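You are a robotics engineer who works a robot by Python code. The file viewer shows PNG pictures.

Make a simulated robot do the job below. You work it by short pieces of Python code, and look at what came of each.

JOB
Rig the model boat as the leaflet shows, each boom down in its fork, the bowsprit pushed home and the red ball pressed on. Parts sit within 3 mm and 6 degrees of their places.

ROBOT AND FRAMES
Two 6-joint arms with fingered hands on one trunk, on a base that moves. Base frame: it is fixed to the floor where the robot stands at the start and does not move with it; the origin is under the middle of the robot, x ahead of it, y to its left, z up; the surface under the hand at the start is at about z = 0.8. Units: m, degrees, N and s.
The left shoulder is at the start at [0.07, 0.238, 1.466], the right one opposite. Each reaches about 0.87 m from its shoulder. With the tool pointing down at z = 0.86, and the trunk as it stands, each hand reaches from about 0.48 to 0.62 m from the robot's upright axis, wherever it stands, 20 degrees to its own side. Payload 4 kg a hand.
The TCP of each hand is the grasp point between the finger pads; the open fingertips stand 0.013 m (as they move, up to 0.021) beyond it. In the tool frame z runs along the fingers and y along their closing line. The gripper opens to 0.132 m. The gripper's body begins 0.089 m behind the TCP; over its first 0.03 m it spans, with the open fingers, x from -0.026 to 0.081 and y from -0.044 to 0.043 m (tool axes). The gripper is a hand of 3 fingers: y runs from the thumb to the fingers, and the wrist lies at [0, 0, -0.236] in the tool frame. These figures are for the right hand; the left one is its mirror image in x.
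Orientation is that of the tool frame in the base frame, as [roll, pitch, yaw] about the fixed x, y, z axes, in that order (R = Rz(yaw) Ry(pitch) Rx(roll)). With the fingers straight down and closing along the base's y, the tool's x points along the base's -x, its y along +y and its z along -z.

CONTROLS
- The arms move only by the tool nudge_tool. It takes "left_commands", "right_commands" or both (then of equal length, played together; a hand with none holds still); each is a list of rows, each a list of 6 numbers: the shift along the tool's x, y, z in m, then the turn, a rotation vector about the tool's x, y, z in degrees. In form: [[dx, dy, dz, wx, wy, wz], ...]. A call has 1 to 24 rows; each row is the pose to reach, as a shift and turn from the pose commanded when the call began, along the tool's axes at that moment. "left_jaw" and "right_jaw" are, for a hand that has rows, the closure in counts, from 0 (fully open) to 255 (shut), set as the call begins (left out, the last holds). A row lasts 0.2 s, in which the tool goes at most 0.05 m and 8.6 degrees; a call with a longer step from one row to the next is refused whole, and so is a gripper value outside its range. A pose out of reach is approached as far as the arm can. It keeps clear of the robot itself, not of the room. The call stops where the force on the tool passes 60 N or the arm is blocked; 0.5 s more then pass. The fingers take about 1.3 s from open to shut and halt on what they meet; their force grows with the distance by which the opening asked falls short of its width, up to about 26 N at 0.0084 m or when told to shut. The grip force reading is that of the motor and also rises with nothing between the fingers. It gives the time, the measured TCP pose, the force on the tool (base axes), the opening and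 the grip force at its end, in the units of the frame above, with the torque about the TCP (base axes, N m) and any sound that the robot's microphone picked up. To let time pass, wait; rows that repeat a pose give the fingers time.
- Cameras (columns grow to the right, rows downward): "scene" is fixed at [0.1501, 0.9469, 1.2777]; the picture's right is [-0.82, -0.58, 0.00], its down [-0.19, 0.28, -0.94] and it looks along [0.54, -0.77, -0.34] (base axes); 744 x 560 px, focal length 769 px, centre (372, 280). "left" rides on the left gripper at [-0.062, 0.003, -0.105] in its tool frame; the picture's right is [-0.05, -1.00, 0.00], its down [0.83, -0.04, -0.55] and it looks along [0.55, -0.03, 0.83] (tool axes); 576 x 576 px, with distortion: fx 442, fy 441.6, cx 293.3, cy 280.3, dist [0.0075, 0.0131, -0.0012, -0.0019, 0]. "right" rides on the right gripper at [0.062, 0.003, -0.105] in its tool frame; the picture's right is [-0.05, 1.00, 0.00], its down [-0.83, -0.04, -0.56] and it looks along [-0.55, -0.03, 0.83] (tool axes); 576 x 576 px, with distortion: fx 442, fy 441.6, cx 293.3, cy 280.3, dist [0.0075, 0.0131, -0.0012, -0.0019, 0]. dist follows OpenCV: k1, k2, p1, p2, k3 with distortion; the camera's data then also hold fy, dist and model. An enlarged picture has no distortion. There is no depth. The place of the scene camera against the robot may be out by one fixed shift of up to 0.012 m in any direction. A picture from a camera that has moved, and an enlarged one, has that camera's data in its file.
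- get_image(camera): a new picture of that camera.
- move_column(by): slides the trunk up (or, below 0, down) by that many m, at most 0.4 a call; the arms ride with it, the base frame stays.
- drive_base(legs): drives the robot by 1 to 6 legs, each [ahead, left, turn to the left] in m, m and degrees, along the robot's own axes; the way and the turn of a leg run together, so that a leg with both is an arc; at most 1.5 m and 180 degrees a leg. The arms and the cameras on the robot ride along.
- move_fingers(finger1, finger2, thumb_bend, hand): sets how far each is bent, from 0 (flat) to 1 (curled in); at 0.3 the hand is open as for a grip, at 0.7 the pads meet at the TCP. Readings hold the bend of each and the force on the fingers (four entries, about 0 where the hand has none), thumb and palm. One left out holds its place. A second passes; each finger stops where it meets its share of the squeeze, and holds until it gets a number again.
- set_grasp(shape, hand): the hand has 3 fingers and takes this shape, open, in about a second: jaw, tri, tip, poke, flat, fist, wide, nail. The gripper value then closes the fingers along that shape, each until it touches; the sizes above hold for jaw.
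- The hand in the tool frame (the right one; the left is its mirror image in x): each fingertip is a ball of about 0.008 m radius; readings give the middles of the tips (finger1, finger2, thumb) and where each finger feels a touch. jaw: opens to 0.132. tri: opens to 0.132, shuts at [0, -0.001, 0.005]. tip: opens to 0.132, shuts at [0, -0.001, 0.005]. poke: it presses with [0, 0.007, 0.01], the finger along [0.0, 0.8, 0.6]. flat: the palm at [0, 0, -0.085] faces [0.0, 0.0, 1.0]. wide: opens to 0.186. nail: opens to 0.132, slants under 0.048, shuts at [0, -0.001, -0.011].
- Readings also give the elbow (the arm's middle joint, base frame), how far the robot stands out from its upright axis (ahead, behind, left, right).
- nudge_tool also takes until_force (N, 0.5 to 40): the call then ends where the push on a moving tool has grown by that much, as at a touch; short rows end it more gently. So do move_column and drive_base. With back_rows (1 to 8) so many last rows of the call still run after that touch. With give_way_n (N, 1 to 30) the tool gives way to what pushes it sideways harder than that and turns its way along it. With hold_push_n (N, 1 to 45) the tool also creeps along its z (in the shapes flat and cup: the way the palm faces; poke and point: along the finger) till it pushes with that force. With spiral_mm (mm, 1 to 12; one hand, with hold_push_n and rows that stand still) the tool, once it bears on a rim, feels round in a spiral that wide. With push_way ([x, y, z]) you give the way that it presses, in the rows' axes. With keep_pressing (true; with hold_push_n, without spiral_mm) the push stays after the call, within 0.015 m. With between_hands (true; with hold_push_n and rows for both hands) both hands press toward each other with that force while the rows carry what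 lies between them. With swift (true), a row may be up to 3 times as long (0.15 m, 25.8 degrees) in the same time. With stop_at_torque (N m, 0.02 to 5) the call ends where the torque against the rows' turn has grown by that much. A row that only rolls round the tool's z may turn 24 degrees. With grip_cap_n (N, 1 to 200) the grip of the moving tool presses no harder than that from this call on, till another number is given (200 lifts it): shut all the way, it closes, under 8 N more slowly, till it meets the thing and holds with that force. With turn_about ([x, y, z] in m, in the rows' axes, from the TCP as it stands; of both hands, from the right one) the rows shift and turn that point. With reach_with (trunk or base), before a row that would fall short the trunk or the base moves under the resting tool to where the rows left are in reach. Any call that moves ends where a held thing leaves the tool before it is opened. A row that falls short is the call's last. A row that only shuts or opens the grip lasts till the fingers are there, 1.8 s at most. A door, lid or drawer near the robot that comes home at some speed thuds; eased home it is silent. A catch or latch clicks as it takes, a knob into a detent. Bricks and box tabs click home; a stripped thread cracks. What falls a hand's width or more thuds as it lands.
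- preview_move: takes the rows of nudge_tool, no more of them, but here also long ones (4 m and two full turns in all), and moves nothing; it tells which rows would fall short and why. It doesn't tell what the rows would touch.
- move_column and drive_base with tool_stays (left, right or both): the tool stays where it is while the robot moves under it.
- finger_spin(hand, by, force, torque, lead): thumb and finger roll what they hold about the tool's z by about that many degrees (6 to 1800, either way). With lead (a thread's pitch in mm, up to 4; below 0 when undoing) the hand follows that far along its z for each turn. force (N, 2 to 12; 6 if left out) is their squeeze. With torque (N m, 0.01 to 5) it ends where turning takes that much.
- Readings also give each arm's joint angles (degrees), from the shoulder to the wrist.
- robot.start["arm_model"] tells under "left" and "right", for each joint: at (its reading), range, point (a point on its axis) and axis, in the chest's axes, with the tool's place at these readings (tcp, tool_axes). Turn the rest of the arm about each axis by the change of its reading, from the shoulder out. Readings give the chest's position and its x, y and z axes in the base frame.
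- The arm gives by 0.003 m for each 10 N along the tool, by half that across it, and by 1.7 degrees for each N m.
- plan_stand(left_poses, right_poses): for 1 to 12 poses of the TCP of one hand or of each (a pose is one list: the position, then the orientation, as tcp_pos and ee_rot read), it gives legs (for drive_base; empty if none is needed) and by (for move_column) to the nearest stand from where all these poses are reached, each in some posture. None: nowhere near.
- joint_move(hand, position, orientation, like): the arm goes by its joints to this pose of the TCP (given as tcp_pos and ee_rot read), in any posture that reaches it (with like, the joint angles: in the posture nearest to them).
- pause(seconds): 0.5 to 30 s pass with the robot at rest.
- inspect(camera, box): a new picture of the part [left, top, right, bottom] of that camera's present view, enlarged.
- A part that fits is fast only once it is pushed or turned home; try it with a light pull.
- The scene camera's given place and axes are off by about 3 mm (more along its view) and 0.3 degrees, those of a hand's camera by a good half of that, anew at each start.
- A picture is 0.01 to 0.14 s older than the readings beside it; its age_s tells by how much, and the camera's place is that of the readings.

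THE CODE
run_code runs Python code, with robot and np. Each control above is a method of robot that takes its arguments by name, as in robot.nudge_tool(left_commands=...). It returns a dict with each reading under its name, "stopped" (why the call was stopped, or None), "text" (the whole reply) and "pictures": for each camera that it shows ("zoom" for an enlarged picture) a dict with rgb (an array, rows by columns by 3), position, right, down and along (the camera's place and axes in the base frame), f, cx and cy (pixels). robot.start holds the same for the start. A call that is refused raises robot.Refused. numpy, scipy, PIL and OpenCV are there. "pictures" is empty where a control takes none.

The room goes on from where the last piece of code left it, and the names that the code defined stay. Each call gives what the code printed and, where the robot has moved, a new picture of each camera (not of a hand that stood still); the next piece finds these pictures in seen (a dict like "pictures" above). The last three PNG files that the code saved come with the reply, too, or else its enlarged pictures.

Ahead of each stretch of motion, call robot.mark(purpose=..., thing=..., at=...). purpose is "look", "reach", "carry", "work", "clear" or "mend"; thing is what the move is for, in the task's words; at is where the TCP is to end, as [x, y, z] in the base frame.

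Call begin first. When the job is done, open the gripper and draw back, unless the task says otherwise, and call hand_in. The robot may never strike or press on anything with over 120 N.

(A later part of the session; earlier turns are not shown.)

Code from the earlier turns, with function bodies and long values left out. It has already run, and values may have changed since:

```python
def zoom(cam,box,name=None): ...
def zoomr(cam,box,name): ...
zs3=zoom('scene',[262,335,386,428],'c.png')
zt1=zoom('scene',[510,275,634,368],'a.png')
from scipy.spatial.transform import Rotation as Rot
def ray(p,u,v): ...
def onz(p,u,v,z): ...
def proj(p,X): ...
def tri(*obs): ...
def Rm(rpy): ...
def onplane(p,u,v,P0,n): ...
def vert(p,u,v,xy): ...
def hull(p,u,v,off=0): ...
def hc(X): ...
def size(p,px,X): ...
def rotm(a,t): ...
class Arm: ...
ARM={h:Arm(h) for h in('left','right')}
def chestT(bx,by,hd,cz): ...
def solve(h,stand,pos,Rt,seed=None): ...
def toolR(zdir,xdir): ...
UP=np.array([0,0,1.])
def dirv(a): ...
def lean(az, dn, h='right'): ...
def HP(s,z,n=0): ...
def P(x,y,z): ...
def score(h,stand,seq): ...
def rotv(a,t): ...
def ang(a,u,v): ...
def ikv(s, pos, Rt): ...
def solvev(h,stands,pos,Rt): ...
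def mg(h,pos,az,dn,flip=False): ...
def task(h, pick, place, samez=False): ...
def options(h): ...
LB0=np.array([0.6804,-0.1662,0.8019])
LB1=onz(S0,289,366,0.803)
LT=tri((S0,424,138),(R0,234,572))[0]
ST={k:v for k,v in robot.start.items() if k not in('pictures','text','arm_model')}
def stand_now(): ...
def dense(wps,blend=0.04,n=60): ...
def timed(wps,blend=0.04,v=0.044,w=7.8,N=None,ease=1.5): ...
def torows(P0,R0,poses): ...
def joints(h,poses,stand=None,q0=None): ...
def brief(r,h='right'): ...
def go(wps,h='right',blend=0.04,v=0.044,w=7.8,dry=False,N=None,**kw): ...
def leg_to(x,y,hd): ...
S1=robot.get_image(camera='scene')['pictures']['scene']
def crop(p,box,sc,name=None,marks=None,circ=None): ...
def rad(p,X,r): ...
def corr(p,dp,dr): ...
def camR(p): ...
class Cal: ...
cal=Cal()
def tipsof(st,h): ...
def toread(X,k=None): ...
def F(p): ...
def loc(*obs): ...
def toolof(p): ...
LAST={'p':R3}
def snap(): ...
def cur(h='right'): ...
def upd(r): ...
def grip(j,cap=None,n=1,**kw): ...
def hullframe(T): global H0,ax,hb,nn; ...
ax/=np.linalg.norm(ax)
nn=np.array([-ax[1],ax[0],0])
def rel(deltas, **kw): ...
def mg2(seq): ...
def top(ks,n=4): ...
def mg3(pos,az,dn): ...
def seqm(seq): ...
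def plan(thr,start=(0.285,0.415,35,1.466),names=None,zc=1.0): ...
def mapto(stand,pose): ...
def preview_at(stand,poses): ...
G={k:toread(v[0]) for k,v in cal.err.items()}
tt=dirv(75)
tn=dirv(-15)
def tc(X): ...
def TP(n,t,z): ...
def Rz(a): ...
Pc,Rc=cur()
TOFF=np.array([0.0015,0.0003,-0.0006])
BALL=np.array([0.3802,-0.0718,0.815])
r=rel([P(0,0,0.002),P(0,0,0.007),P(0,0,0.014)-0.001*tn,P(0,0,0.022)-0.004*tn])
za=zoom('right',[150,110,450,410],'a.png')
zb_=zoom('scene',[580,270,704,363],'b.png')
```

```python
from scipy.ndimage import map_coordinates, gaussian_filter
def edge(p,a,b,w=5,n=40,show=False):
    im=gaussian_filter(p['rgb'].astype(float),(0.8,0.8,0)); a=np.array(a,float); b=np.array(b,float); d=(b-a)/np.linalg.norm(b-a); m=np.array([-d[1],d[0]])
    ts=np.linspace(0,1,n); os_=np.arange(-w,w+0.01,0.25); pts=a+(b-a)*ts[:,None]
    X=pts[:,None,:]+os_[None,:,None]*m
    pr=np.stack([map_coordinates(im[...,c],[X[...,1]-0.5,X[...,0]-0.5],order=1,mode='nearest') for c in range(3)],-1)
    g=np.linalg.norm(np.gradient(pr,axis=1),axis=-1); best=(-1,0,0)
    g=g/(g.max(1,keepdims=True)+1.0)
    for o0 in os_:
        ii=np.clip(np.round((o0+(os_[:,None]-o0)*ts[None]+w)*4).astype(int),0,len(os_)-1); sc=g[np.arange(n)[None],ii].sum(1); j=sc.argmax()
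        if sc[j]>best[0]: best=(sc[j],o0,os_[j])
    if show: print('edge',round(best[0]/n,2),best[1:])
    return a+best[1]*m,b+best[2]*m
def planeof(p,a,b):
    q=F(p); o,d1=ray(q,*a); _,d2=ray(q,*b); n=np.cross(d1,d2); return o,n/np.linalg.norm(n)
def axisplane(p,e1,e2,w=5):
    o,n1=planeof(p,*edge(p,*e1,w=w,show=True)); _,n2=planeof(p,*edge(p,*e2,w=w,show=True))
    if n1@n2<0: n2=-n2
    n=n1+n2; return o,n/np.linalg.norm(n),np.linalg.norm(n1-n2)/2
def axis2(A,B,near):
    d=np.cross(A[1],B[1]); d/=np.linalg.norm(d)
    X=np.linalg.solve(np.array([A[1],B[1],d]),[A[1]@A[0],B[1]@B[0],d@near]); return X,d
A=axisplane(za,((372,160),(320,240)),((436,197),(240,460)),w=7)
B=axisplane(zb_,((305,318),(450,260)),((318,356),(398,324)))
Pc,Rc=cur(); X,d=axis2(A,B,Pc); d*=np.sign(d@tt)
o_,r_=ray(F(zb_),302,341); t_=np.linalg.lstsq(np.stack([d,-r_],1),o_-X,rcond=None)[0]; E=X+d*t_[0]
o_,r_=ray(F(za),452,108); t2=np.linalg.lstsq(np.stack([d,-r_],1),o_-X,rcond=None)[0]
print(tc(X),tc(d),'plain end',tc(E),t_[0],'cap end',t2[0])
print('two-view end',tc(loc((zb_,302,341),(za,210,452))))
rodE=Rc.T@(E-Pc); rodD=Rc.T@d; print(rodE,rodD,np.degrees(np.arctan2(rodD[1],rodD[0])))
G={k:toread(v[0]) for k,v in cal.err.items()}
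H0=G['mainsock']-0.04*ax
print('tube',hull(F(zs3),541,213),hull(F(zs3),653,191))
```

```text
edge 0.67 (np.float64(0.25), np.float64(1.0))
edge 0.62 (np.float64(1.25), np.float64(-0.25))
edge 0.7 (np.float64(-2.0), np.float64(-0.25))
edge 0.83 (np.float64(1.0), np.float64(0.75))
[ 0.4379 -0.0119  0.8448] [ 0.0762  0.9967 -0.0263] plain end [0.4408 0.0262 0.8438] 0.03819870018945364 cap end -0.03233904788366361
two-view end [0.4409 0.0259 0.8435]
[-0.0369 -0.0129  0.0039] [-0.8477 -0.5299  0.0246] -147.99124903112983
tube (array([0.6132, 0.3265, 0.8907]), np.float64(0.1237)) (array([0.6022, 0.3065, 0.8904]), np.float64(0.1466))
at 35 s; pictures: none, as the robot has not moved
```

```python
def align(R,a_tool,target):
    a=R@a_tool; a=a/np.linalg.norm(a); target=np.array(target,float)/np.linalg.norm(target); v=np.cross(a,target); s=np.linalg.norm(v)
    return R if s<1e-9 else Rot.from_rotvec(v/s*np.arctan2(s,a@target)).as_matrix()@R
Rt=align(Rc,rodD,-ax)
TUBE=HP(0.1466,0.8905)
tgt=TUBE+0.007*ax-Rt@rodE
w=[(TP(0.415,0.03,0.885),Rc),(TP(0.415,0.2,0.90),Rt),(tgt+0.03*ax+P(0,0,0.002),Rt),(tgt,Rt)]
go(w,blend=[0.03,0.06,0.015],v=0.04,dry=True)
r=go(w,blend=[0.03,0.06,0.015],v=0.04)
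print(ST['right_finger forces'],ST['right_fingertips'])
Pc,Rc=cur(); print(hc(Pc+Rc@rodE))
za=zoom('right',[130,250,350,470],'a.png'); zb_=zoom('scene',[320,315,444,408],'b.png')
```

```text
13 rows; min margin 16.1 max dq [ 8.  7. 12.  6.  7.  1.]
[[ -39.   33.  109.   27.  -67. -144.   27.]
 [ -28.   15.  115.   13.  -86. -145.   27.]
 [ -10.   -1.  104.   -1.  -92. -147.   22.]
 [  10.   -5.   81.   -5.  -90. -145.   18.]
 [  29.   -7.   53.   -6.  -81. -142.   16.]]
every row is in reach
right fingertips at the last pose, as now bent (base frame): [[0.556, 0.248, 0.891], [0.572, 0.273, 0.89], [0.591, 0.262, 0.894]]
stopped: None | t 39.2 | pos [0.5897, 0.2625, 0.8958] [-179.1, 1.0, -87.0] | F [0.2, 0.4, 1.1] M [-0.03, 0.04, -0.05] | w 0.0227 5.8 | q [29.8, -6.4, 0.0, 52.5, -5.3, -81.0, -141.8] | chest [0.033, 0.0588, 1.466]
    right joints allow a turn about the tool's z of: [310.0, -30.0]
[0.3, 5.4, 0.0, 0.0, 5.6, 0.0] [[0.012, 0.0328, 0.0056], [-0.012, 0.0159, 0.0058], [0.0003, -0.0022, 0.0006]]
[0.1499 0.0011 0.8922]
at 39 s; pictures: scene, right, a.png, b.png
```

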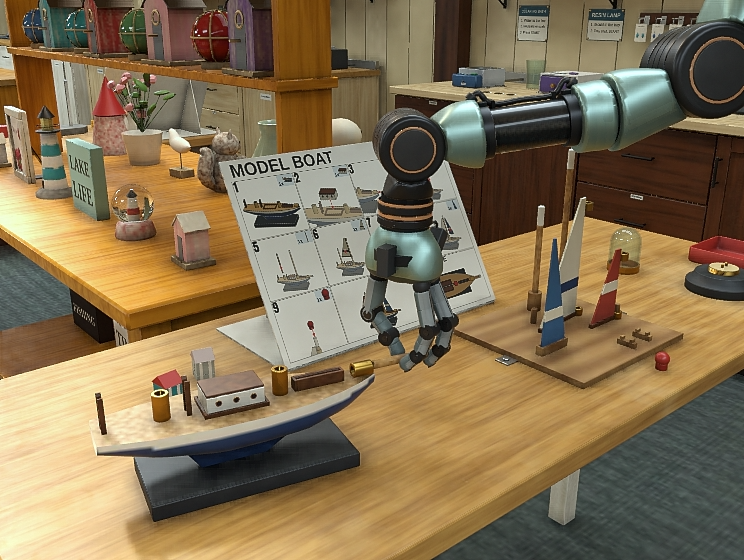

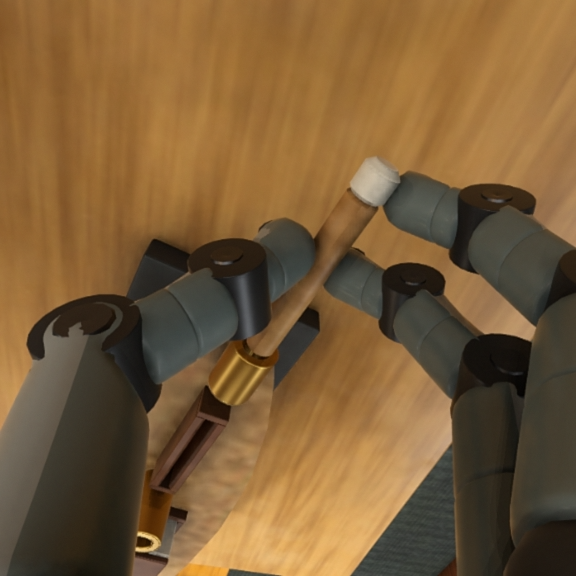

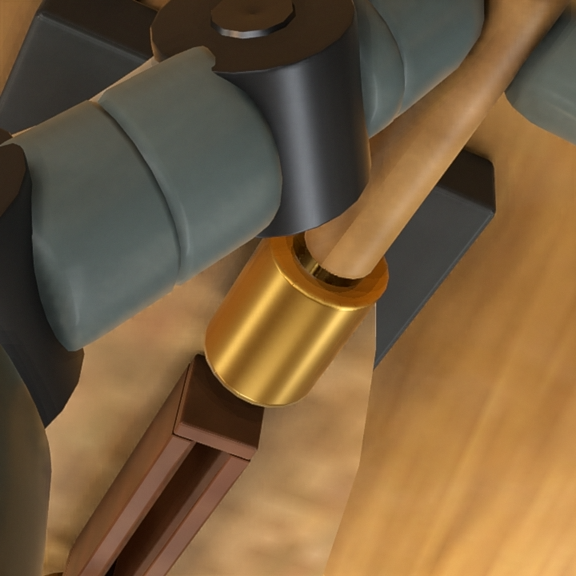

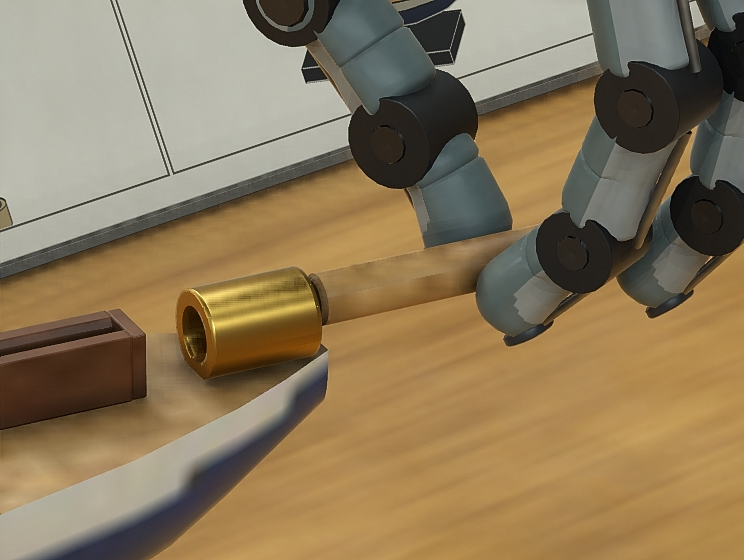

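```python
R9=LAST['p']; z9a,z9s=za,zb_
zw=zoom('right',[190,140,430,380],'a.png')
At=axisplane(za,((252,255),(212,325)),((368,308),(308,388)),w=6)
Bt=axisplane(zb_,((200,287),(295,268)),((215,377),(312,358)),w=6)
Xt,dt=axis2(At,Bt,TUBE); print('tube',hc(Xt),dt@ax,dt@nn,dt[2],At[2]*np.linalg.norm(Xt-At[0]),Bt[2]*np.linalg.norm(Xt-Bt[0]))
Br=axisplane(zb_,((330,272),(520,231)),((335,322),(470,293)),w=5)
print(proj(F(zw),[Pc+Rc@rodE,Pc+Rc@(rodE-0.06*rodD)]))
```

```text
edge 0.77 (np.float64(0.25), np.float64(3.5))
edge 0.75 (np.float64(-1.5), np.float64(-3.25))
edge 0.86 (np.float64(-0.5), np.float64(-1.5))
edge 0.56 (np.float64(-1.25), np.float64(-2.0))
tube [0.1466 0.0013 0.8897] -0.9999271058039361 -0.00728625906761134 0.009627746743854918 0.010629557292376825 0.008971894896778463
edge 0.72 (np.float64(-1.25), np.float64(-3.25))
edge 0.9 (np.float64(1.25), np.float64(0.25))
[[166.4829 496.6114]
 [412.1174 145.2225]]
at 39 s; pictures: a.png
```

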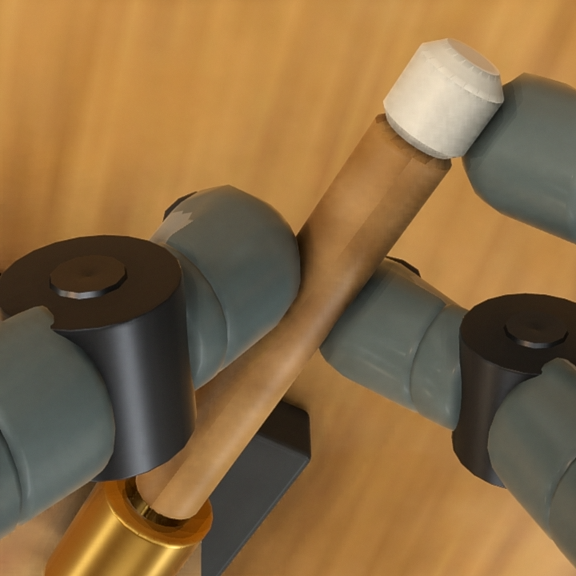

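```python
Ar=axisplane(zw,((375,122),(305,228)),((448,170),(198,510)),w=5)
Xr,dr=axis2(Ar,Br,TUBE); dr*=np.sign(dr@ax); print('rod',hc(Xr),dr@ax,dr@nn,dr[2])
print('rod from hand model',hc(Pc+Rc@rodE),(Rc@rodD)@nn,(Rc@rodD)[2])
print('tube mouth centre',hc(loc((zb_,303,312),(za,333,268))))
print('slot top corners',hc(loc((zb_,146,335),(za,259,448))),hc(loc((zb_,121,310),(za,180,422))))
crop(za,(240,180,420,330),3,'a.png',[proj(F(za),Xt),proj(F(za),HP(0.1466,0.8905))])
crop(zb_,(160,240,400,400),3,'b.png',[proj(F(zb_),Xt),proj(F(zb_),Xr)])
```

```text
edge 0.82 (np.float64(2.0), np.float64(2.75))
edge 0.8 (np.float64(-1.0), np.float64(-1.0))
rod [0.1466 0.001  0.8914] 0.9999352121046221 0.0016807882366064498 0.011258176770161148
rod from hand model [0.1499 0.0011 0.8922] -0.00038254603789970133 -0.0014160170602755815
tube mouth centre [ 0.146  -0.0001  0.8904]
slot top corners [ 0.1125 -0.0048  0.8947] [0.1125 0.0069 0.8947]
at 39 s; pictures: a.png, b.png
```

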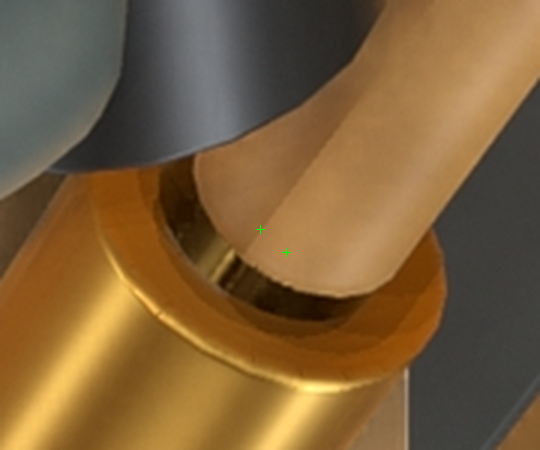

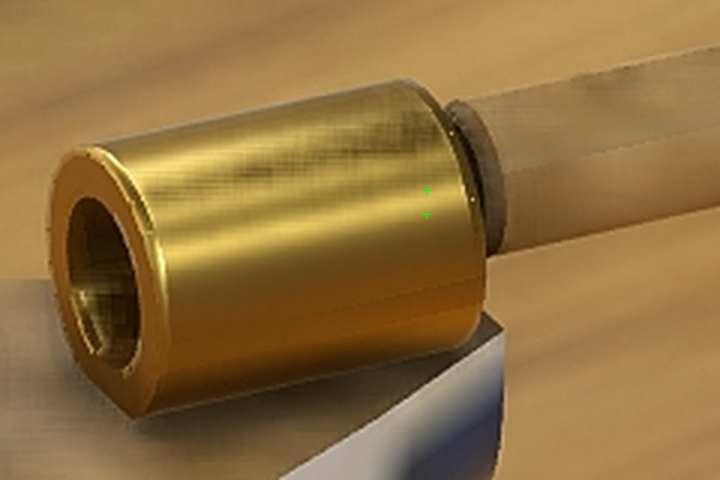

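```python
robot.mark(purpose='work',thing='bowsprit',at=(Pc-0.031*ax+P(0,0,-0.0015)).tolist())
c=P(0,0,-0.0016)+0.0002*nn
r=rel([c]+[c-ax*s for s in (0.002,0.005,0.009,0.014,0.019,0.024,0.028,0.031)],until_force=3.5)
print(ST['right_finger forces'],ST['right_fingertips'])
Pc,Rc=cur(); print(hc(Pc+Rc@rodE))
za=zoom('right',[170,130,450,410],'a.png'); zb_=zoom('scene',[310,315,434,408],'b.png')
```

```text
stopped: None | t 41.5 | pos [0.6027, 0.2879, 0.8948] [-179.0, 0.9, -87.0] | F [0.4, -1.0, -0.6] M [-0.03, -0.01, -0.02] | w 0.0228 5.9 | q [37.8, -7.0, 0.0, 38.9, -5.6, -75.4, -140.0] | chest [0.0333, 0.0589, 1.466]
    right joints allow a turn about the tool's z of: [310.0, -30.0]
   moved (hull axes) [-27.8775  -0.867   -1.7416]
[0.5, 5.0, 0.0, 0.0, 6.1, 0.0] [[0.012, 0.0328, 0.0056], [-0.012, 0.0159, 0.0058], [0.0003, -0.0022, 0.0006]]
[0.122  0.0003 0.8904]
at 41 s; pictures: scene, right, a.png, b.png
```

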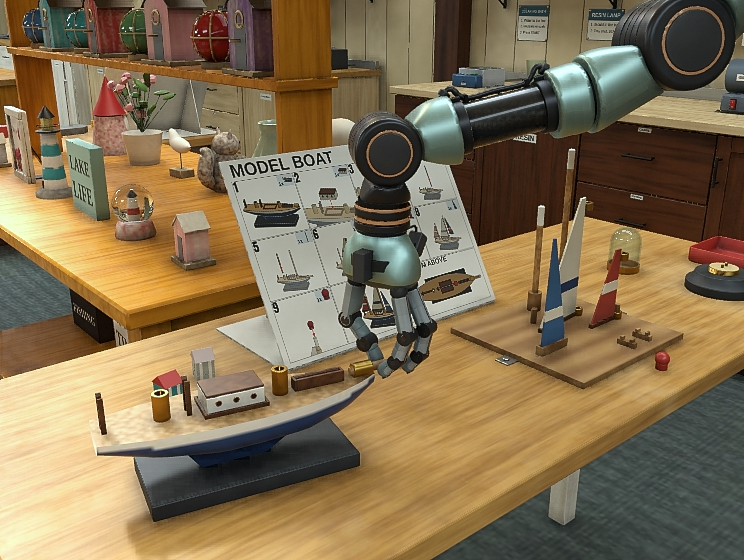

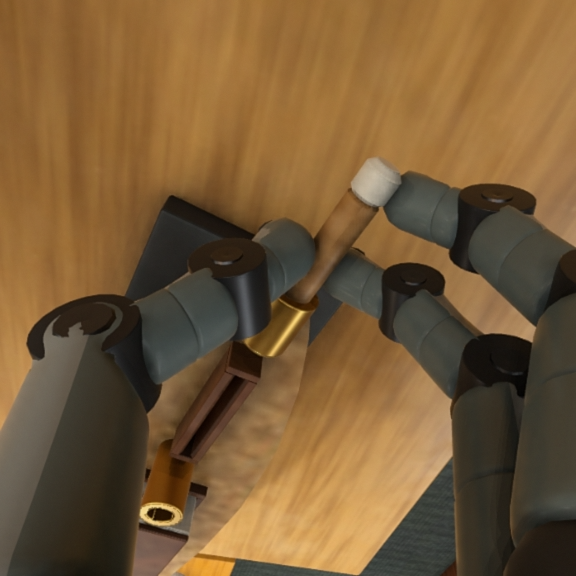

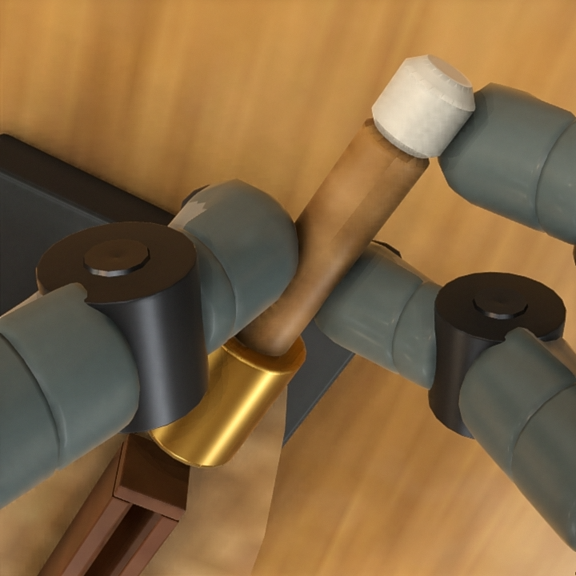

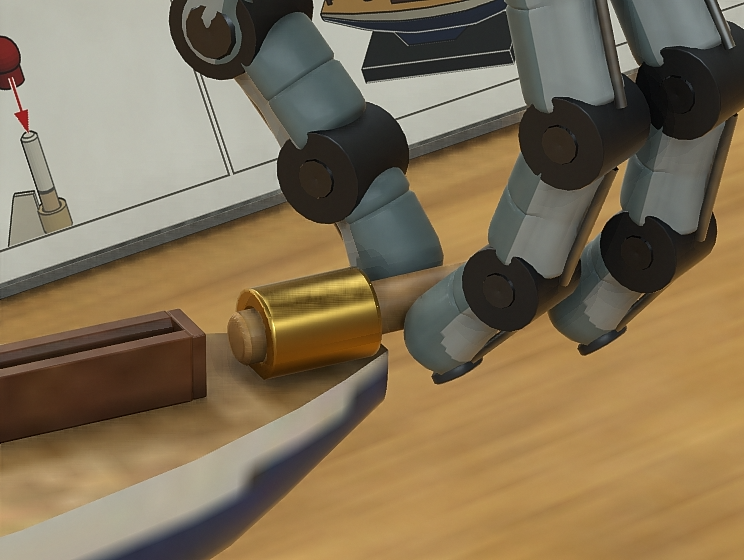

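```python
capE=rodE-0.072*rodD
f1=np.array([0.012,0.0325,0.0052])+TOFF
sh=Rc@(capE-0.012*rodD-f1); print('shift',sh@ax,sh@nn,sh[2])
r=upd(robot.move_fingers(finger2=0.5,thumb_bend=0.66,hand='right')); print(ST['right_fingertips'],ST['right_finger forces'])
a_,n_,z_=sh@ax,sh@nn,sh[2]
r=rel([ax*a_*0.5-0.0005*nn,ax*(a_+0.001)+nn*n_*0.15+UP*z_*0.5,ax*(a_+0.002)+nn*n_*0.7+UP*z_,ax*a_+nn*n_+UP*z_])
Pc,Rc=cur(); print('f1',hc(Pc+Rc@f1))
za=zoom('right',[200,130,480,410],'a.png'); zb_=zoom('scene',[315,315,439,408],'b.png')
```

```text
shift 0.017113848176552895 0.011993837359116575 0.002398045686674062
[[0.012, 0.0328, 0.0056], [-0.0125, 0.0309, 0.0057], [-0.0002, -0.0151, 0.0047]] [0.1, 0.1, 0.1, 0.0, 0.1, 0.0]
stopped: None | t 44.1 | pos [0.6059, 0.2675, 0.8979] [-179.1, 1.0, -87.0] | F [-0.5, -0.2, -0.1] M [-0.01, 0.01, 0.05] | w 0.0347 0.0 | q [33.5, -5.5, 0.0, 46.8, -4.4, -79.1, -141.9] | chest [0.0331, 0.059, 1.466]
    right joints allow a turn about the tool's z of: [310.0, -30.0]
   moved (hull axes) [17.1213 12.2942  3.9049]
f1 [0.206  0.0005 0.8925]
at 44 s; pictures: scene, right, a.png, b.png
```

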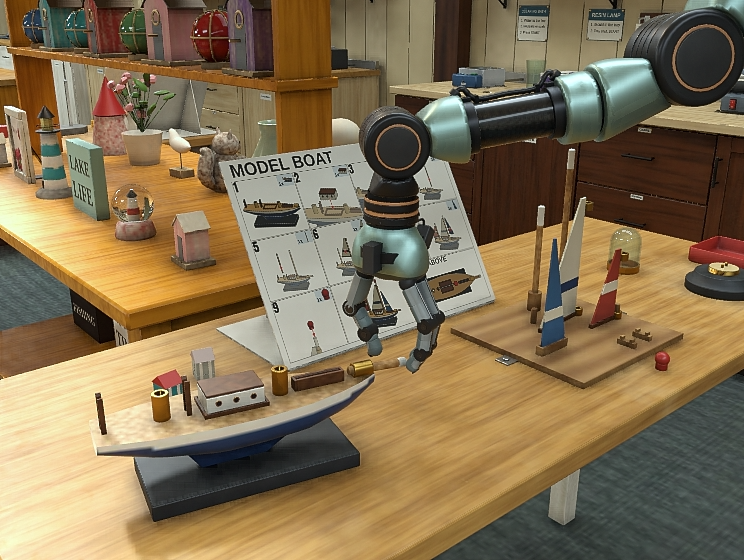

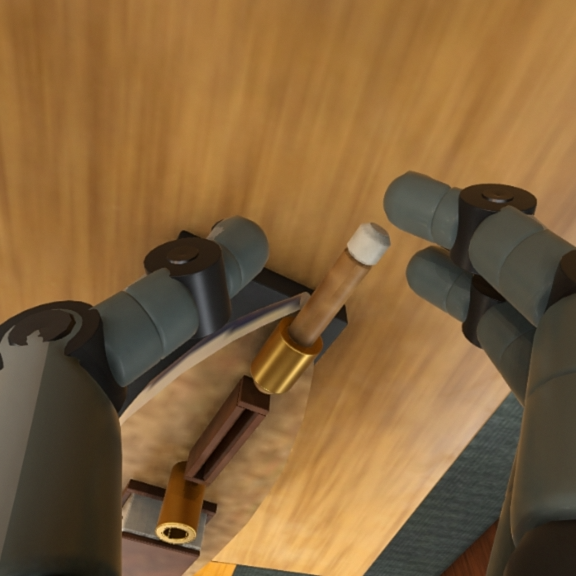

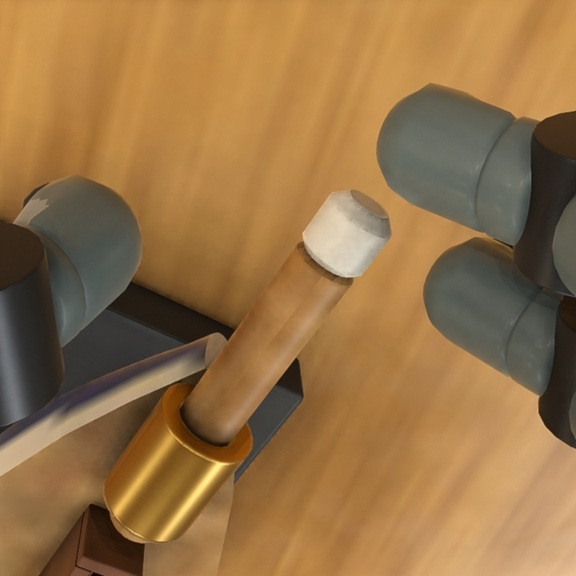

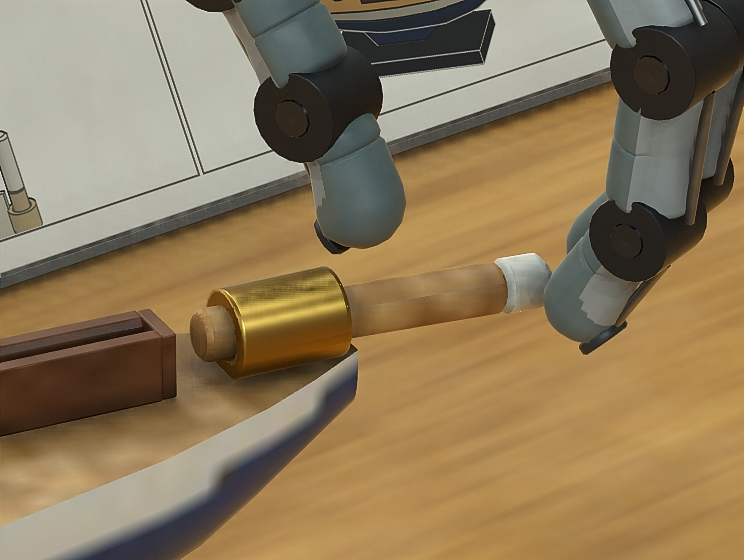

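```python
ce=hc(loc((zb_,543,279),(za,369,204))); fe=hc(loc((zb_,604,228),(za,436,146))); print(ce,fe,hc(Pc+Rc@f1))
f=hc(Pc+Rc@f1); c=nn*(ce[1]-f[1])+UP*(ce[2]-f[2]-0.0003); print(c)
r=rel([c*0.7,c-0.003*ax]+[c-ax*s for s in (0.006,0.009,0.012,0.014,0.016,0.018,0.0195)],until_force=4)
Pc,Rc=cur(); print('f1',hc(Pc+Rc@f1),ST['right_finger forces'])
za=zoom('right',[200,130,480,410],'a.png'); zb_=zoom('scene',[315,315,439,408],'b.png')
```

```text
[0.1913 0.0006 0.8873] [0.205  0.0014 0.8949] [0.206  0.0005 0.8925]
[ 0.0001 -0.     -0.0055]
stopped: stopped in row 9 (right hand): the force on the tool changed by as much as was asked; the commanded pose now lies on the row's line, as far along as the tool got | t 46.4 | pos [0.6124, 0.2791, 0.8904] [-179.2, 0.8, -86.7] | F [-2.0, -3.5, -0.2] M [-0.06, 0.02, 0.08] | w 0.0353 1.9 | q [39.0, -5.8, 0.0, 36.2, -4.5, -74.2, -141.0] | chest [0.0328, 0.0586, 1.466]
    right joints allow a turn about the tool's z of: [310.0, -30.0] / stopped in row 9 (right hand): the force on the tool changed by as much as was asked; the commanded pose now lies on the row's line, as far along as the tool got
   moved (hull axes) [-14.14     0.1603  -6.1128]
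f1 [0.192  0.0008 0.8865] [3.3, 0.0, 0.0, 0.1, 0.0, 0.0]
at 46 s; pictures: scene, right, a.png, b.png
```

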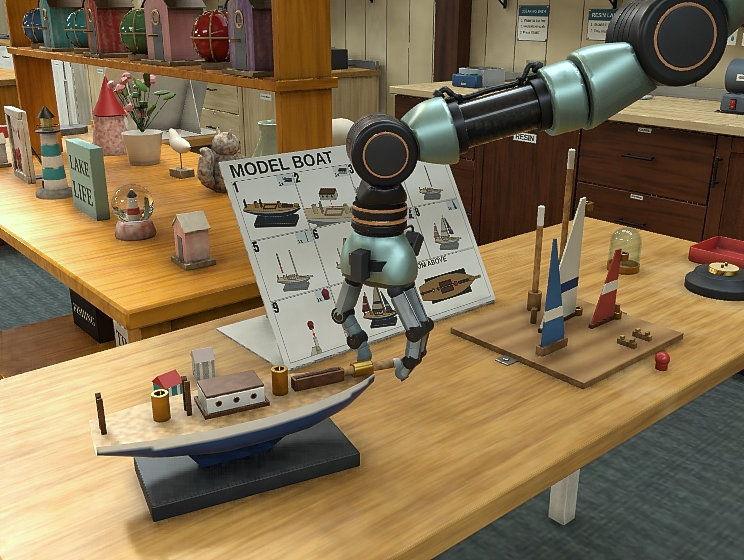

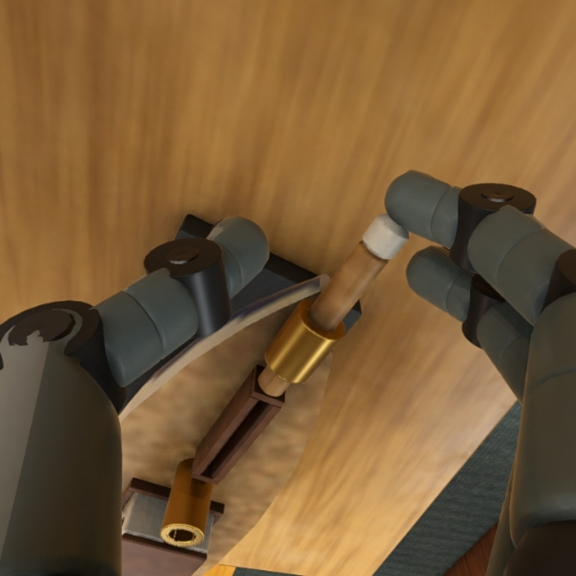

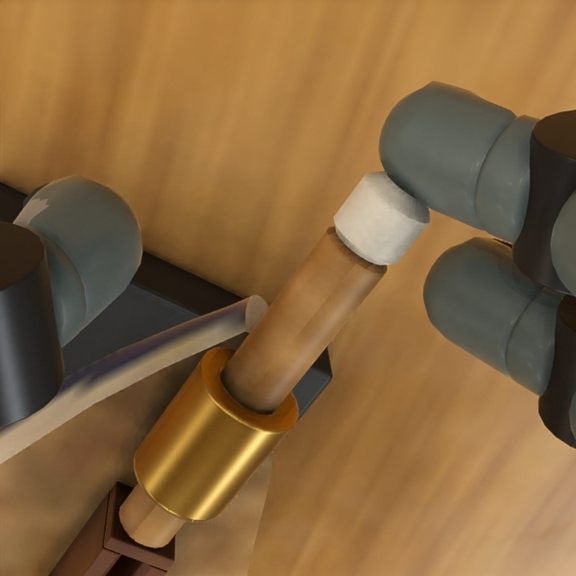

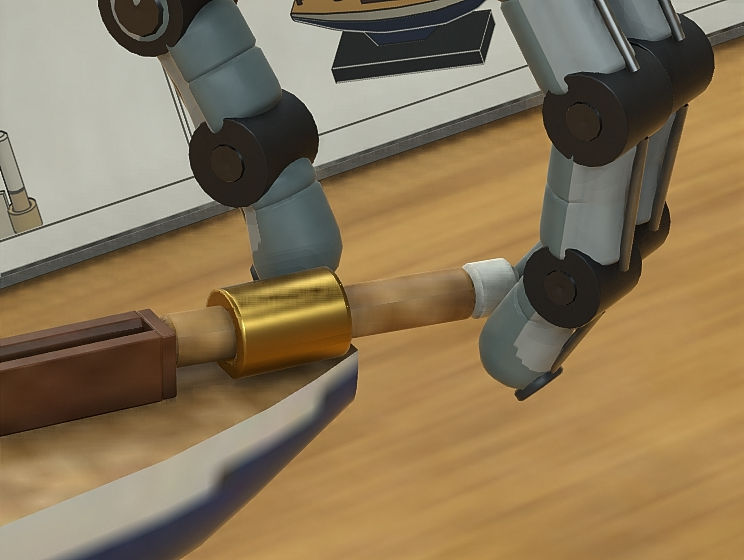

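```python
from scipy.spatial import cKDTree
def line(a,b,step=0.005):
    a=np.array(a,float); b=np.array(b,float); n=max(2,int(np.linalg.norm(b-a)/step)+1); return a+(b-a)*np.linspace(0,1,n)[:,None]
def sailpts(base,dr,foot,head,H,luff=0.009,step=0.005):
    out=[]
    for h in np.arange(0,H+1e-6,step):
        e=foot+(head-foot)*h/H; out.append(line(base+dr*luff+UP*h,base+dr*e+UP*h,step))
    return np.vstack(out)
TT=0.8102
WR=onz(F(zt1),412,238,TT); RRg=G['rpeg'].copy(); RRg[2]=TT
print('white ring',tc(WR),'boom end',tc(onz(F(zt1),185,351,TT)),tc(onz(F(zt1),166,345,TT)),'red ring',tc(onz(F(zt1),645,258,TT)))
print('dome',onz(F(S1),623,270,0.802),'black disc',onz(F(S1),717,290,0.802),'red tray',onz(F(S1),692,262,0.802))
OBS={}
def xy(X,z): return P(X[0],X[1],z)
OBS['main']=(line(xy(G['maintop'],TT),G['maintop']),0.005)
OBS['miz']=(line(xy(G['miztop'],TT),G['miztop']),0.005)
OBS['holders']=(np.vstack([line(xy(G[k],TT),xy(G[k],0.835)) for k in('maintop','miztop','peg','rpeg')]),0.011)
OBS['white']=(sailpts(WR,tt,0.108,0.017,0.19),0.003); OBS['whiterings']=(np.array([WR+UP*0.005,WR+UP*0.178]),0.01)
OBS['red']=(sailpts(RRg,tt,0.068,0.017,0.115),0.003); OBS['redrings']=(np.array([RRg+UP*0.005,RRg+UP*0.102]),0.01)
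JB=onz(F(zt1),198,490,TT)+0.006*tn; print('jib holder',tc(JB))
OBS['jib']=(np.vstack([line(JB-tt*(0.002+0.007*h/0.17)+UP*h,JB-tt*(0.052-0.038*h/0.17)+UP*h) for h in np.arange(0,0.171,0.005)]),0.003)
OBS['ball']=(BALL[None],0.011)
OBS['dome']=(line(onz(F(S1),623,270,0.802),onz(F(S1),623,270,0.802)+UP*0.05),0.032)
bd=onz(F(S1),717,290,0.802); OBS['disc']=(np.array([bd+0.04*dirv(a)+UP*0.01 for a in range(0,360,30)]+[bd+UP*0.02]),0.025)
LT2=np.array([0.9772,0.1658,1.0664]); OBS['leaflet']=(np.vstack([line(a,b,0.012) for a,b in zip(line(LB0,LB1,0.012),line(LB0,LB1,0.012)+(LT-LB0))]),0.004)
OBS['hull']=(np.vstack([line(HP(s,0.88,-wd),HP(s,0.88,wd),0.008) for s,wd in zip(np.arange(-0.15,0.151,0.008),np.interp(np.arange(-0.15,0.151,0.008),[-0.15,-0.05,0.03,0.1,0.15],[0.027,0.045,0.043,0.028,0.004]))]),0.004)
OBS['fittings']=(np.vstack([line(HP(s,0.885),HP(s,z)) for s,z in ((0.04,0.903),(-0.0843,0.903),(-0.0587,0.914),(-0.1403,0.914))]+[line(HP(0.06,0.889),HP(0.18,0.889))]+[line(HP(-0.035,0.898,n_),HP(0.01,0.898,n_)) for n_ in(-0.01,0,0.01)]),0.009)
def fingerpts(wd):
    y=wd/2+0.008; f=np.interp
    k1=(f(wd,[0,0.033,0.073,0.132],[0.04,0.047,0.058,0.066]),f(wd,[0,0.033,0.073,0.132],[-0.044,-0.046,-0.05,-0.057]))
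    k2=(f(wd,[0,0.033,0.073,0.132],[0.023,0.037,0.054,0.074]),f(wd,[0,0.033,0.073,0.132],[-0.012,-0.016,-0.017,-0.02]))
    out=[]
    for x,sg in((0.012,1),(-0.012,1),(0,-1)):
        c=[P(x,sg*0.031,-0.088),P(x,sg*k1[0],k1[1]),P(x,sg*k2[0],k2[1]),P(x,sg*y,0.005)]
        for i,r_ in enumerate((0.0125,0.012,0.009)):
            L_=line(c[i],c[i+1],0.006); out+=[(*p,r_) for p in L_]
    return np.array(out)
BODY=np.array([(x,y,z,0.028) for x in(0,) for y in(-0.018,0,0.018) for z in(-0.115,-0.13)]+[(0,0,z,0.04) for z in(-0.15,-0.17,-0.19,-0.21)]+[(0,0,-0.236,0.055),(0.066,0.003,-0.108,0.02),(0.045,0,-0.12,0.012),(-0.04,0,-0.115,0.016)])
def robotpts(q,stand,wd):
    c,Rc_=chestT(*stand); A=ARM['right']; R,t,Pj,_=A.fk(q); p,Rt=A.pose(q); p=c+Rc_@p; Rt=Rc_@Rt; Pj=c+Pj@Rc_.T
    H=np.vstack([BODY,fingerpts(wd)]); out=[np.c_[p+H[:,:3]@Rt.T,H[:,3]]]
    for a,b,r_ in((Pj[1],Pj[2],0.065),(Pj[2],Pj[4],0.052)):
        L_=line(a,b,0.02); out.append(np.c_[L_,np.full(len(L_),r_)])
    return np.vstack(out),p,Rt
TREES={}
def clearance(q,stand,wd,skip=(),held=None):
    pts,p,Rt=robotpts(q,stand,wd)
    if held is not None: pts=np.vstack([pts,np.c_[p+held[:,:3]@Rt.T,held[:,3]]])
    out={}
    for k,(X,r_) in OBS.items():
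        if k in skip: continue
        if k not in TREES or TREES[k][0] is not X: TREES[k]=(X,cKDTree(X))
        out[k]=float((TREES[k][1].query(pts[:,:3])[0]-pts[:,3]-r_).min())
    ont=(pts[:,:3]@tn+pts[:,3])>0.339
    out['table']=float((pts[ont,2]-pts[ont,3]-0.802).min()) if ont.any() else 1
    return out
def check(qs,stands_,wd,skip=(),held=None,lim=0.04):
    best={}
    for i,q in enumerate(qs):
        st=stands_[i] if np.ndim(stands_)==2 else stands_
        for k,v in clearance(q[:6],st,wd,skip,held).items():
            if v<best.get(k,(9,))[0]: best[k]=(v,i)
    print('  clearance mm:',{k:(round(v*1000),i) for k,(v,i) in sorted(best.items(),key=lambda x:x[1][0]) if v<lim})
bases=np.array([(bx,by,hd) for bx in np.arange(0.0,0.22,0.02) for by in np.arange(-0.12,0.15,0.02) for hd in range(12,46,3)])
czs=np.array([1.28,1.31,1.34,1.37,1.40,1.43,1.466])
stands=np.array([(*b,c) for b in bases for c in czs]); cache={}
MT=G['maintop']; ZT=G['miztop']
K={}
K['mainpick']=[[(xy(MT,0.95),a,0),(xy(MT,1.0),a,0),(xy(MT,0.96)-0.04*dirv(a),a,0)] for a in (60,75,90)]
K['mainplace']=[[(HP(0.04,1.08),a,0),(HP(0.04,1.025),a,0),(HP(0.04,1.025)-0.04*dirv(a),a,0)] for a in (60,75,90)]
K['mizpick']=[[(xy(ZT,0.945),a,0),(xy(ZT,1.0),a,0),(xy(ZT,0.95)-0.04*dirv(a),a,0)] for a in (88,95,102)]
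MM={k:np.array([seqm(s) for s in v]) for k,v in K.items()}; M={k:v.max(0) for k,v in MM.items()}
top(['mainpick','mainplace','mizpick'],6); top(['mainpick','mainplace'],4)
```

```text
white ring [ 0.5629 -0.0271  0.8102] boom end [0.5538 0.0789 0.8102] [0.5592 0.0795 0.8102] red ring [ 0.5157 -0.0623  0.8102]
dome [ 0.5575 -0.4554  0.802 ] black disc [ 0.3876 -0.4423  0.802 ] red tray [ 0.4635 -0.5815  0.802 ]
jib holder [0.5065 0.1412 0.8102]
['mainpick', 'mainplace', 'mizpick']
    [ 0.    0.   27.    1.31] [[-99.0, -99.0, 9.0], [3.0, 10.0, -99.0], [14.0, 7.0, -99.0]]
    [ 0.06  0.02 24.    1.34] [[-99.0, -16.0, 9.0], [-5.0, 3.0, 10.0], [13.0, 10.0, -4.0]]
    [ 0.   -0.02 27.    1.31] [[-99.0, -99.0, 10.0], [1.0, 8.0, -99.0], [16.0, 11.0, -99.0]]
    [ 0.   -0.02 30.    1.34] [[-99.0, -99.0, 8.0], [5.0, 12.0, -99.0], [13.0, 5.0, -99.0]]
    [ 0.1  0.  27.   1.4] [[-99.0, -9.0, 10.0], [-5.0, 3.0, 8.0], [13.0, 10.0, -99.0]]
    [ 0.04 -0.04 30.    1.37] [[-99.0, -14.0, 8.0], [1.0, 8.0, -99.0], [13.0, 14.0, -99.0]]
['mainpick', 'mainplace']
    [ 0.04  0.12 15.    1.31] [[-99.0, 10.0, -99.0], [-5.0, 4.0, 10.0]]
    [ 0.02  0.12 15.    1.28] [[-99.0, 9.0, -99.0], [-4.0, 5.0, 11.0]]
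    [ 0.    0.   27.    1.31] [[-99.0, -99.0, 9.0], [3.0, 10.0, -99.0]]
    [ 0.    0.12 15.    1.28] [[-12.0, 9.0, -99.0], [-1.0, 7.0, 9.0]]
at 46 s; pictures: none, as the robot has not moved
```

```python
def ikq(stand,pos,R,b=1):
    q,m=solvev('right',stand,pos,R); return q[b,0],m[b,0]
def fkq(q,stand):
    c,Rc_=chestT(*stand); p,Rt=ARM['right'].pose(q); return c+Rc_@p,Rc_@Rt
def qnow(): return ikq(stand_now(),*cur())[0]
def qspline(qs,n=40):
    qs=np.array(qs,float)
    if len(qs)==2: return qs[0]+(qs[1]-qs[0])*np.linspace(0,1,n)[:,None]
    from scipy.interpolate import PchipInterpolator,CubicSpline
    u=np.concatenate([[0],np.cumsum(np.linalg.norm(np.diff(qs,axis=0)*[2,2,1.5,1,1,0.7],axis=1))])
    return PchipInterpolator(u,qs)(np.linspace(0,u[-1],n))
def mids(s0,s1,n=10): return np.array(s0)+(np.array(s1)-np.array(s0))*np.linspace(0,1,n)[:,None]
SA=(0.08,0.005,26,1.38)
for nm_,ps in (('mainpick',[(xy(MT,z),lean(a,0)) for z in(0.955,1.01) for a in (85,90)]),('mainplace',[(HP(0.04,z),lean(a,0)) for z in(1.028,1.09) for a in(85,90)]),('mizpick',[(xy(ZT,z),lean(a,0)) for z in(0.945,1.0) for a in (90,95)])):
    for p in ps:
        q,m=ikq(SA,*p); print(nm_,q.round(0),round(m))
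q0=qnow(); print(q0,ST['right_joint angles'])
qpre,m=ikq(SA,P(0.53,-0.31,0.99),lean(85,12)); print('pre',qpre,m,fkq(qpre,stand_now())[0])
check([qpre]*10,mids(stand_now(),(*SA[:3],1.466)),0.04,lim=0.08); check([qpre]*4,mids((*SA[:3],1.466),SA,4),0.04,lim=0.08)
```

```text
mainpick [-15.  46.  54. 150. -91. -37.] 14
mainpick [ -8.  45.  48. 143. -98. -36.] 17
mainpick [-27.  56.  70. 163. -82. -37.] 1
mainpick [-21.  54.  65. 156. -89. -33.] 8
mainplace [ 36. -14.  36.  93. -50. -22.] 9
mainplace [ 44. -12.  23.  97. -55. -28.] 8
mainplace [ 31. -15.  56.  79. -50.  -3.] 8
mainplace [ 35. -14.  49.  82. -55.  -5.] 9
mizpick [ -5.  39.  52. 138. -91. -32.] 24
mizpick [  2.  38.  45. 132. -99. -33.] 16
mizpick [-14.  47.  68. 148. -83. -28.] 16
mizpick [ -9.  46.  63. 142. -90. -26.] 22
[  39.0357   -6.0962   35.5835   -4.7691  -73.9171 -140.6646] [39.0, -5.8, 0.0, 36.2, -4.5, -74.2, -141.0]
pre [-50.4506  69.9679  67.5629 177.216  -83.5769 -52.5261] -13.216027968976164 [ 0.5367 -0.1628  1.076 ]
  clearance mm: {'main': (-7, 1), 'white': (55, 0), 'whiterings': (61, 1), 'miz': (77, 0)}
  clearance mm: {}
at 46 s; pictures: none, as the robot has not moved
```

```python
SA=(0.07,0.0,26,1.38)
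Pc,Rc=cur(); S_=stand_now()
qa=ikq(S_,Pc+0.015*ax+UP*0.012,Rc)[0]
q2,m2=ikq(SA,P(0.60,-0.255,1.15),lean(85,8)); q3,m3=ikq(SA,xy(MT,0.957)-0.022*dirv(86),lean(86,0)); print(q2,m2,q3,m3)
q1=np.array([40,8,58,45,-85,-90.])
print('q1 here',fkq(q1,S_)[0],fkq(q1,S_)[1][:,2],'at A',fkq(q1,SA)[0])
Q1=qspline([q0,qa,q1],20); check(Q1[3:],S_,0.04,lim=0.06)
check([q1]*10,mids(S_,(*SA[:3],1.466)),0.04,lim=0.1); check([q1]*4,mids((*SA[:3],1.466),SA,4),0.04,lim=0.1)
qv=np.array([42,25,48,85,-100,-55.])
Q2=qspline([q1,qv,q2,q3],40); check(Q2,SA,0.04,lim=0.06)
print(np.array([np.r_[fkq(q,SA)[0],fkq(q,SA)[1][:,2]] for q in Q2[::3]]).round(3))
for nm_,ps in (('mainplace',[(HP(0.04,z),lean(a,0)) for z in(1.028,1.09) for a in(80,86)]),('mizpick',[(xy(ZT,z),lean(a,0)) for z in(0.945,1.0) for a in (90,95)])):
    for p in ps:
        q,m=ikq(SA,*p); print(nm_,q.round(0),round(m))
```

```text
[ -49.1936   90.0041   88.3298 -161.1829  -65.4825  -50.6644] -99.0 [ -9.8877  45.9601  46.6392 146.9763 -96.2637 -36.654 ] 17.023682304485988
q1 here [0.6684 0.3345 1.0815] [-0.1754  0.6323 -0.7546] at A [0.7483 0.146  0.9955]
  clearance mm: {'fittings': (-6, 0), 'hull': (26, 0)}
  clearance mm: {}
  clearance mm: {'leaflet': (89, 3)}
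  clearance mm: {'disc': (-14, 37), 'table': (-8, 37), 'dome': (-3, 37), 'leaflet': (0, 7), 'main': (18, 21), 'whiterings': (47, 39), 'white': (54, 39)}
[[ 0.748  0.146  0.996 -0.046  0.655 -0.755]
 [ 0.732  0.05   1.077 -0.313  0.866 -0.39 ]
 [ 0.769 -0.132  1.005 -0.128  0.63  -0.766]
 [ 0.744 -0.478  0.965 -0.035 -0.385 -0.922]
 [ 0.757 -0.662  1.227  0.234 -0.955  0.183]
 [ 0.814 -0.412  1.347  0.648  0.095  0.756]
 [ 0.713 -0.202  1.183  0.382  0.905  0.19 ]
 [ 0.621 -0.174  1.088  0.088  0.987 -0.138]
 [ 0.649 -0.182  1.108  0.207  0.977 -0.047]
 [ 0.736 -0.248  1.17   0.575  0.784  0.233]
 [ 0.804 -0.455  1.22   0.873  0.037  0.487]
 [ 0.674 -0.715  1.11   0.362 -0.925  0.116]
 [ 0.446 -0.585  0.85  -0.538 -0.313 -0.783]
 [ 0.585 -0.233  0.957  0.07   0.998  0.   ]]
mainplace [ 35. -15.  38.  94. -44. -23.] 8
mainplace [ 43. -13.  24.  99. -51. -28.] 9
mainplace [ 30. -17.  57.  77. -45.  -3.] 6
mainplace [ 35. -15.  50.  82. -51.  -6.] 8
mizpick [ -2.  39.  50. 136. -92. -32.] 23
mizpick [  5.  38.  42. 130. -99. -32.] 16
mizpick [-11.  46.  67. 146. -83. -27.] 18
mizpick [ -6.  45.  61. 140. -91. -25.] 24
at 46 s; pictures: none, as the robot has not moved
```

```python
def trial(wps,stand,q0_,wd=0.04,skip=(),held=None,blend=0.04,lim=0.05,show=True,**kw):
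    ps=timed(wps,blend,**kw); J=joints('right',ps,stand,q0_)
    if show:
        print(len(ps),'rows; min margin',J[:,-1].min().round(1),'max j2',J[:,1].max().round(0),'max dq',np.abs(np.diff(J[:,:6],axis=0)).max(0).round(0))
        print(J[np.linspace(0,len(J)-1,6).astype(int)].round(0)); check(J,stand,wd,skip,held,lim)
    return ps,J
q1=np.array([38,4,66,38,-88,-85.])
p1=fkq(q1,S_); print(p1[0],p1[1][:,2],fkq(q1,SA)[0])
W1=[(Pc,Rc),(Pc+0.018*ax+UP*0.03,Rc),p1]
ps1,J=trial(W1,S_,q0,blend=0.015)
check([q1]*10,mids(S_,(*SA[:3],1.466)),0.04,lim=0.1); check([q1]*4,mids((*SA[:3],1.466),SA,4),0.04,lim=0.1)
W2=[fkq(q1,SA),(P(0.69,-0.10,1.07),lean(88,18)),(P(0.65,-0.25,1.02),lean(86,4)),(P(0.588,-0.262,0.97),lean(86,0)),(xy(MT,0.957)-0.022*dirv(86),lean(86,0))]
ps2,J=trial(W2,SA,q1,blend=[0.08,0.04,0.02])
```

```text
[0.6459 0.3519 1.0961] [-0.1427  0.6002 -0.787 ] [0.7297 0.1675 1.0101]
11 rows; min margin 16.9 max j2 4.0 max dq [ 3.  1. 10.  6.  7.  7.]
[[  35.   -6.   45.   -5.  -79. -141.   17.]
 [  34.   -4.   55.    4.  -89. -133.   19.]
 [  37.   -1.   57.   15.  -91. -121.   22.]
 [  38.    1.   60.   25.  -92. -108.   23.]
 [  38.    3.   63.   34.  -90.  -94.   25.]
 [  38.    4.   66.   38.  -88.  -85.   27.]]
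  clearance mm: {'fittings': (-5, 0), 'hull': (22, 0)}
  clearance mm: {}
  clearance mm: {}
22 rows; min margin 15.3 max j2 57.0 max dq [ 7.  5. 10. 12.  9.  6.]
[[ 38.   5.  66.  40. -89. -83.  26.]
 [ 33.  16.  70.  61. -92. -58.  23.]
 [ 25.  29.  73.  83. -89. -33.  26.]
 [ 13.  42.  77. 107. -80. -12.  35.]
 [ -8.  57.  70. 144. -76. -17.  20.]
 [-10.  46.  47. 147. -96. -37.  17.]]
  clearance mm: {'main': (16, 16), 'dome': (19, 21), 'whiterings': (47, 21)}
at 46 s; pictures: none, as the robot has not moved
```

```python
db=onz(F(S1),623,270,0.802); print('dome top',vert(F(S1),625,226,db))
robot.mark(purpose='clear',thing='bowsprit',at=p1[0].tolist())
ps=[(Pc+0.004*ax,Rc)]+timed([(Pc+0.004*ax,Rc),(Pc+0.02*ax+UP*0.03,Rc),p1],0.015)
r=upd(robot.nudge_tool(right_commands=torows(Pc,Rc,ps))); brief(r)
zb_=zoom('scene',[300,325,424,418],'a.png')
robot.mark(purpose='reach',thing='main mast',at=xy(MT,0.958).tolist())
cal.ns=12; cal.solve(0.001,False); STAND=3
r=upd(robot.drive_base(legs=[leg_to(*SA[:3])])); print(r['stopped'],ST['robot x, y, heading'])
r=upd(robot.move_column(by=SA[3]-ST['chest position'][2])); brief(r)
```

```text
dome top [ 0.5628 -0.4538  0.8874]
stopped: None | t 49.2 | pos [0.6451, 0.3495, 1.0985] [143.4, 13.3, -149.5] | F [0.1, 0.9, 0.5] M [0.0, -0.01, 0.01] | w 0.0308 0.1 | q [38.1, 4.6, 0.0, 66.4, 39.1, -88.1, -85.2] | chest [0.0334, 0.0589, 1.466]
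    right joints allow a turn about the tool's z of: [250.0, -80.0]
cost 20.0 scene [  5.6  -8.  -10.3] [-0.26 -0.06 -0.  ] hand [0.4 0.7 0.1] [ 0.06 -0.16 -0.06] odo [ 0.4  0.6  0.2  0.  -0.3  0.1 -0.  -0.  -0.  -0.  -0.  -0.   0.   0.   0.  -0.  -0.   0.   0.  -0.  -0.   0.  -0.  -0.   0.   0.   0.  -0.   0.
  0.   0.  -0.  -0.   0.  -0.   0. ]
None [0.0722, -0.0009, 25.8]
stopped: None | t 52.6 | pos [0.7291, 0.1626, 1.0128] [143.4, 13.4, -160.9] | F [0.2, 0.8, 0.1] M [0.01, 0.0, -0.02] | w 0.0308 0.1 | q [38.1, 4.7, 0.0, 66.6, 39.1, -88.2, -85.3] | chest [0.0712, 0.001, 1.3793]
at 53 s; pictures: scene, right, left, a.png
```

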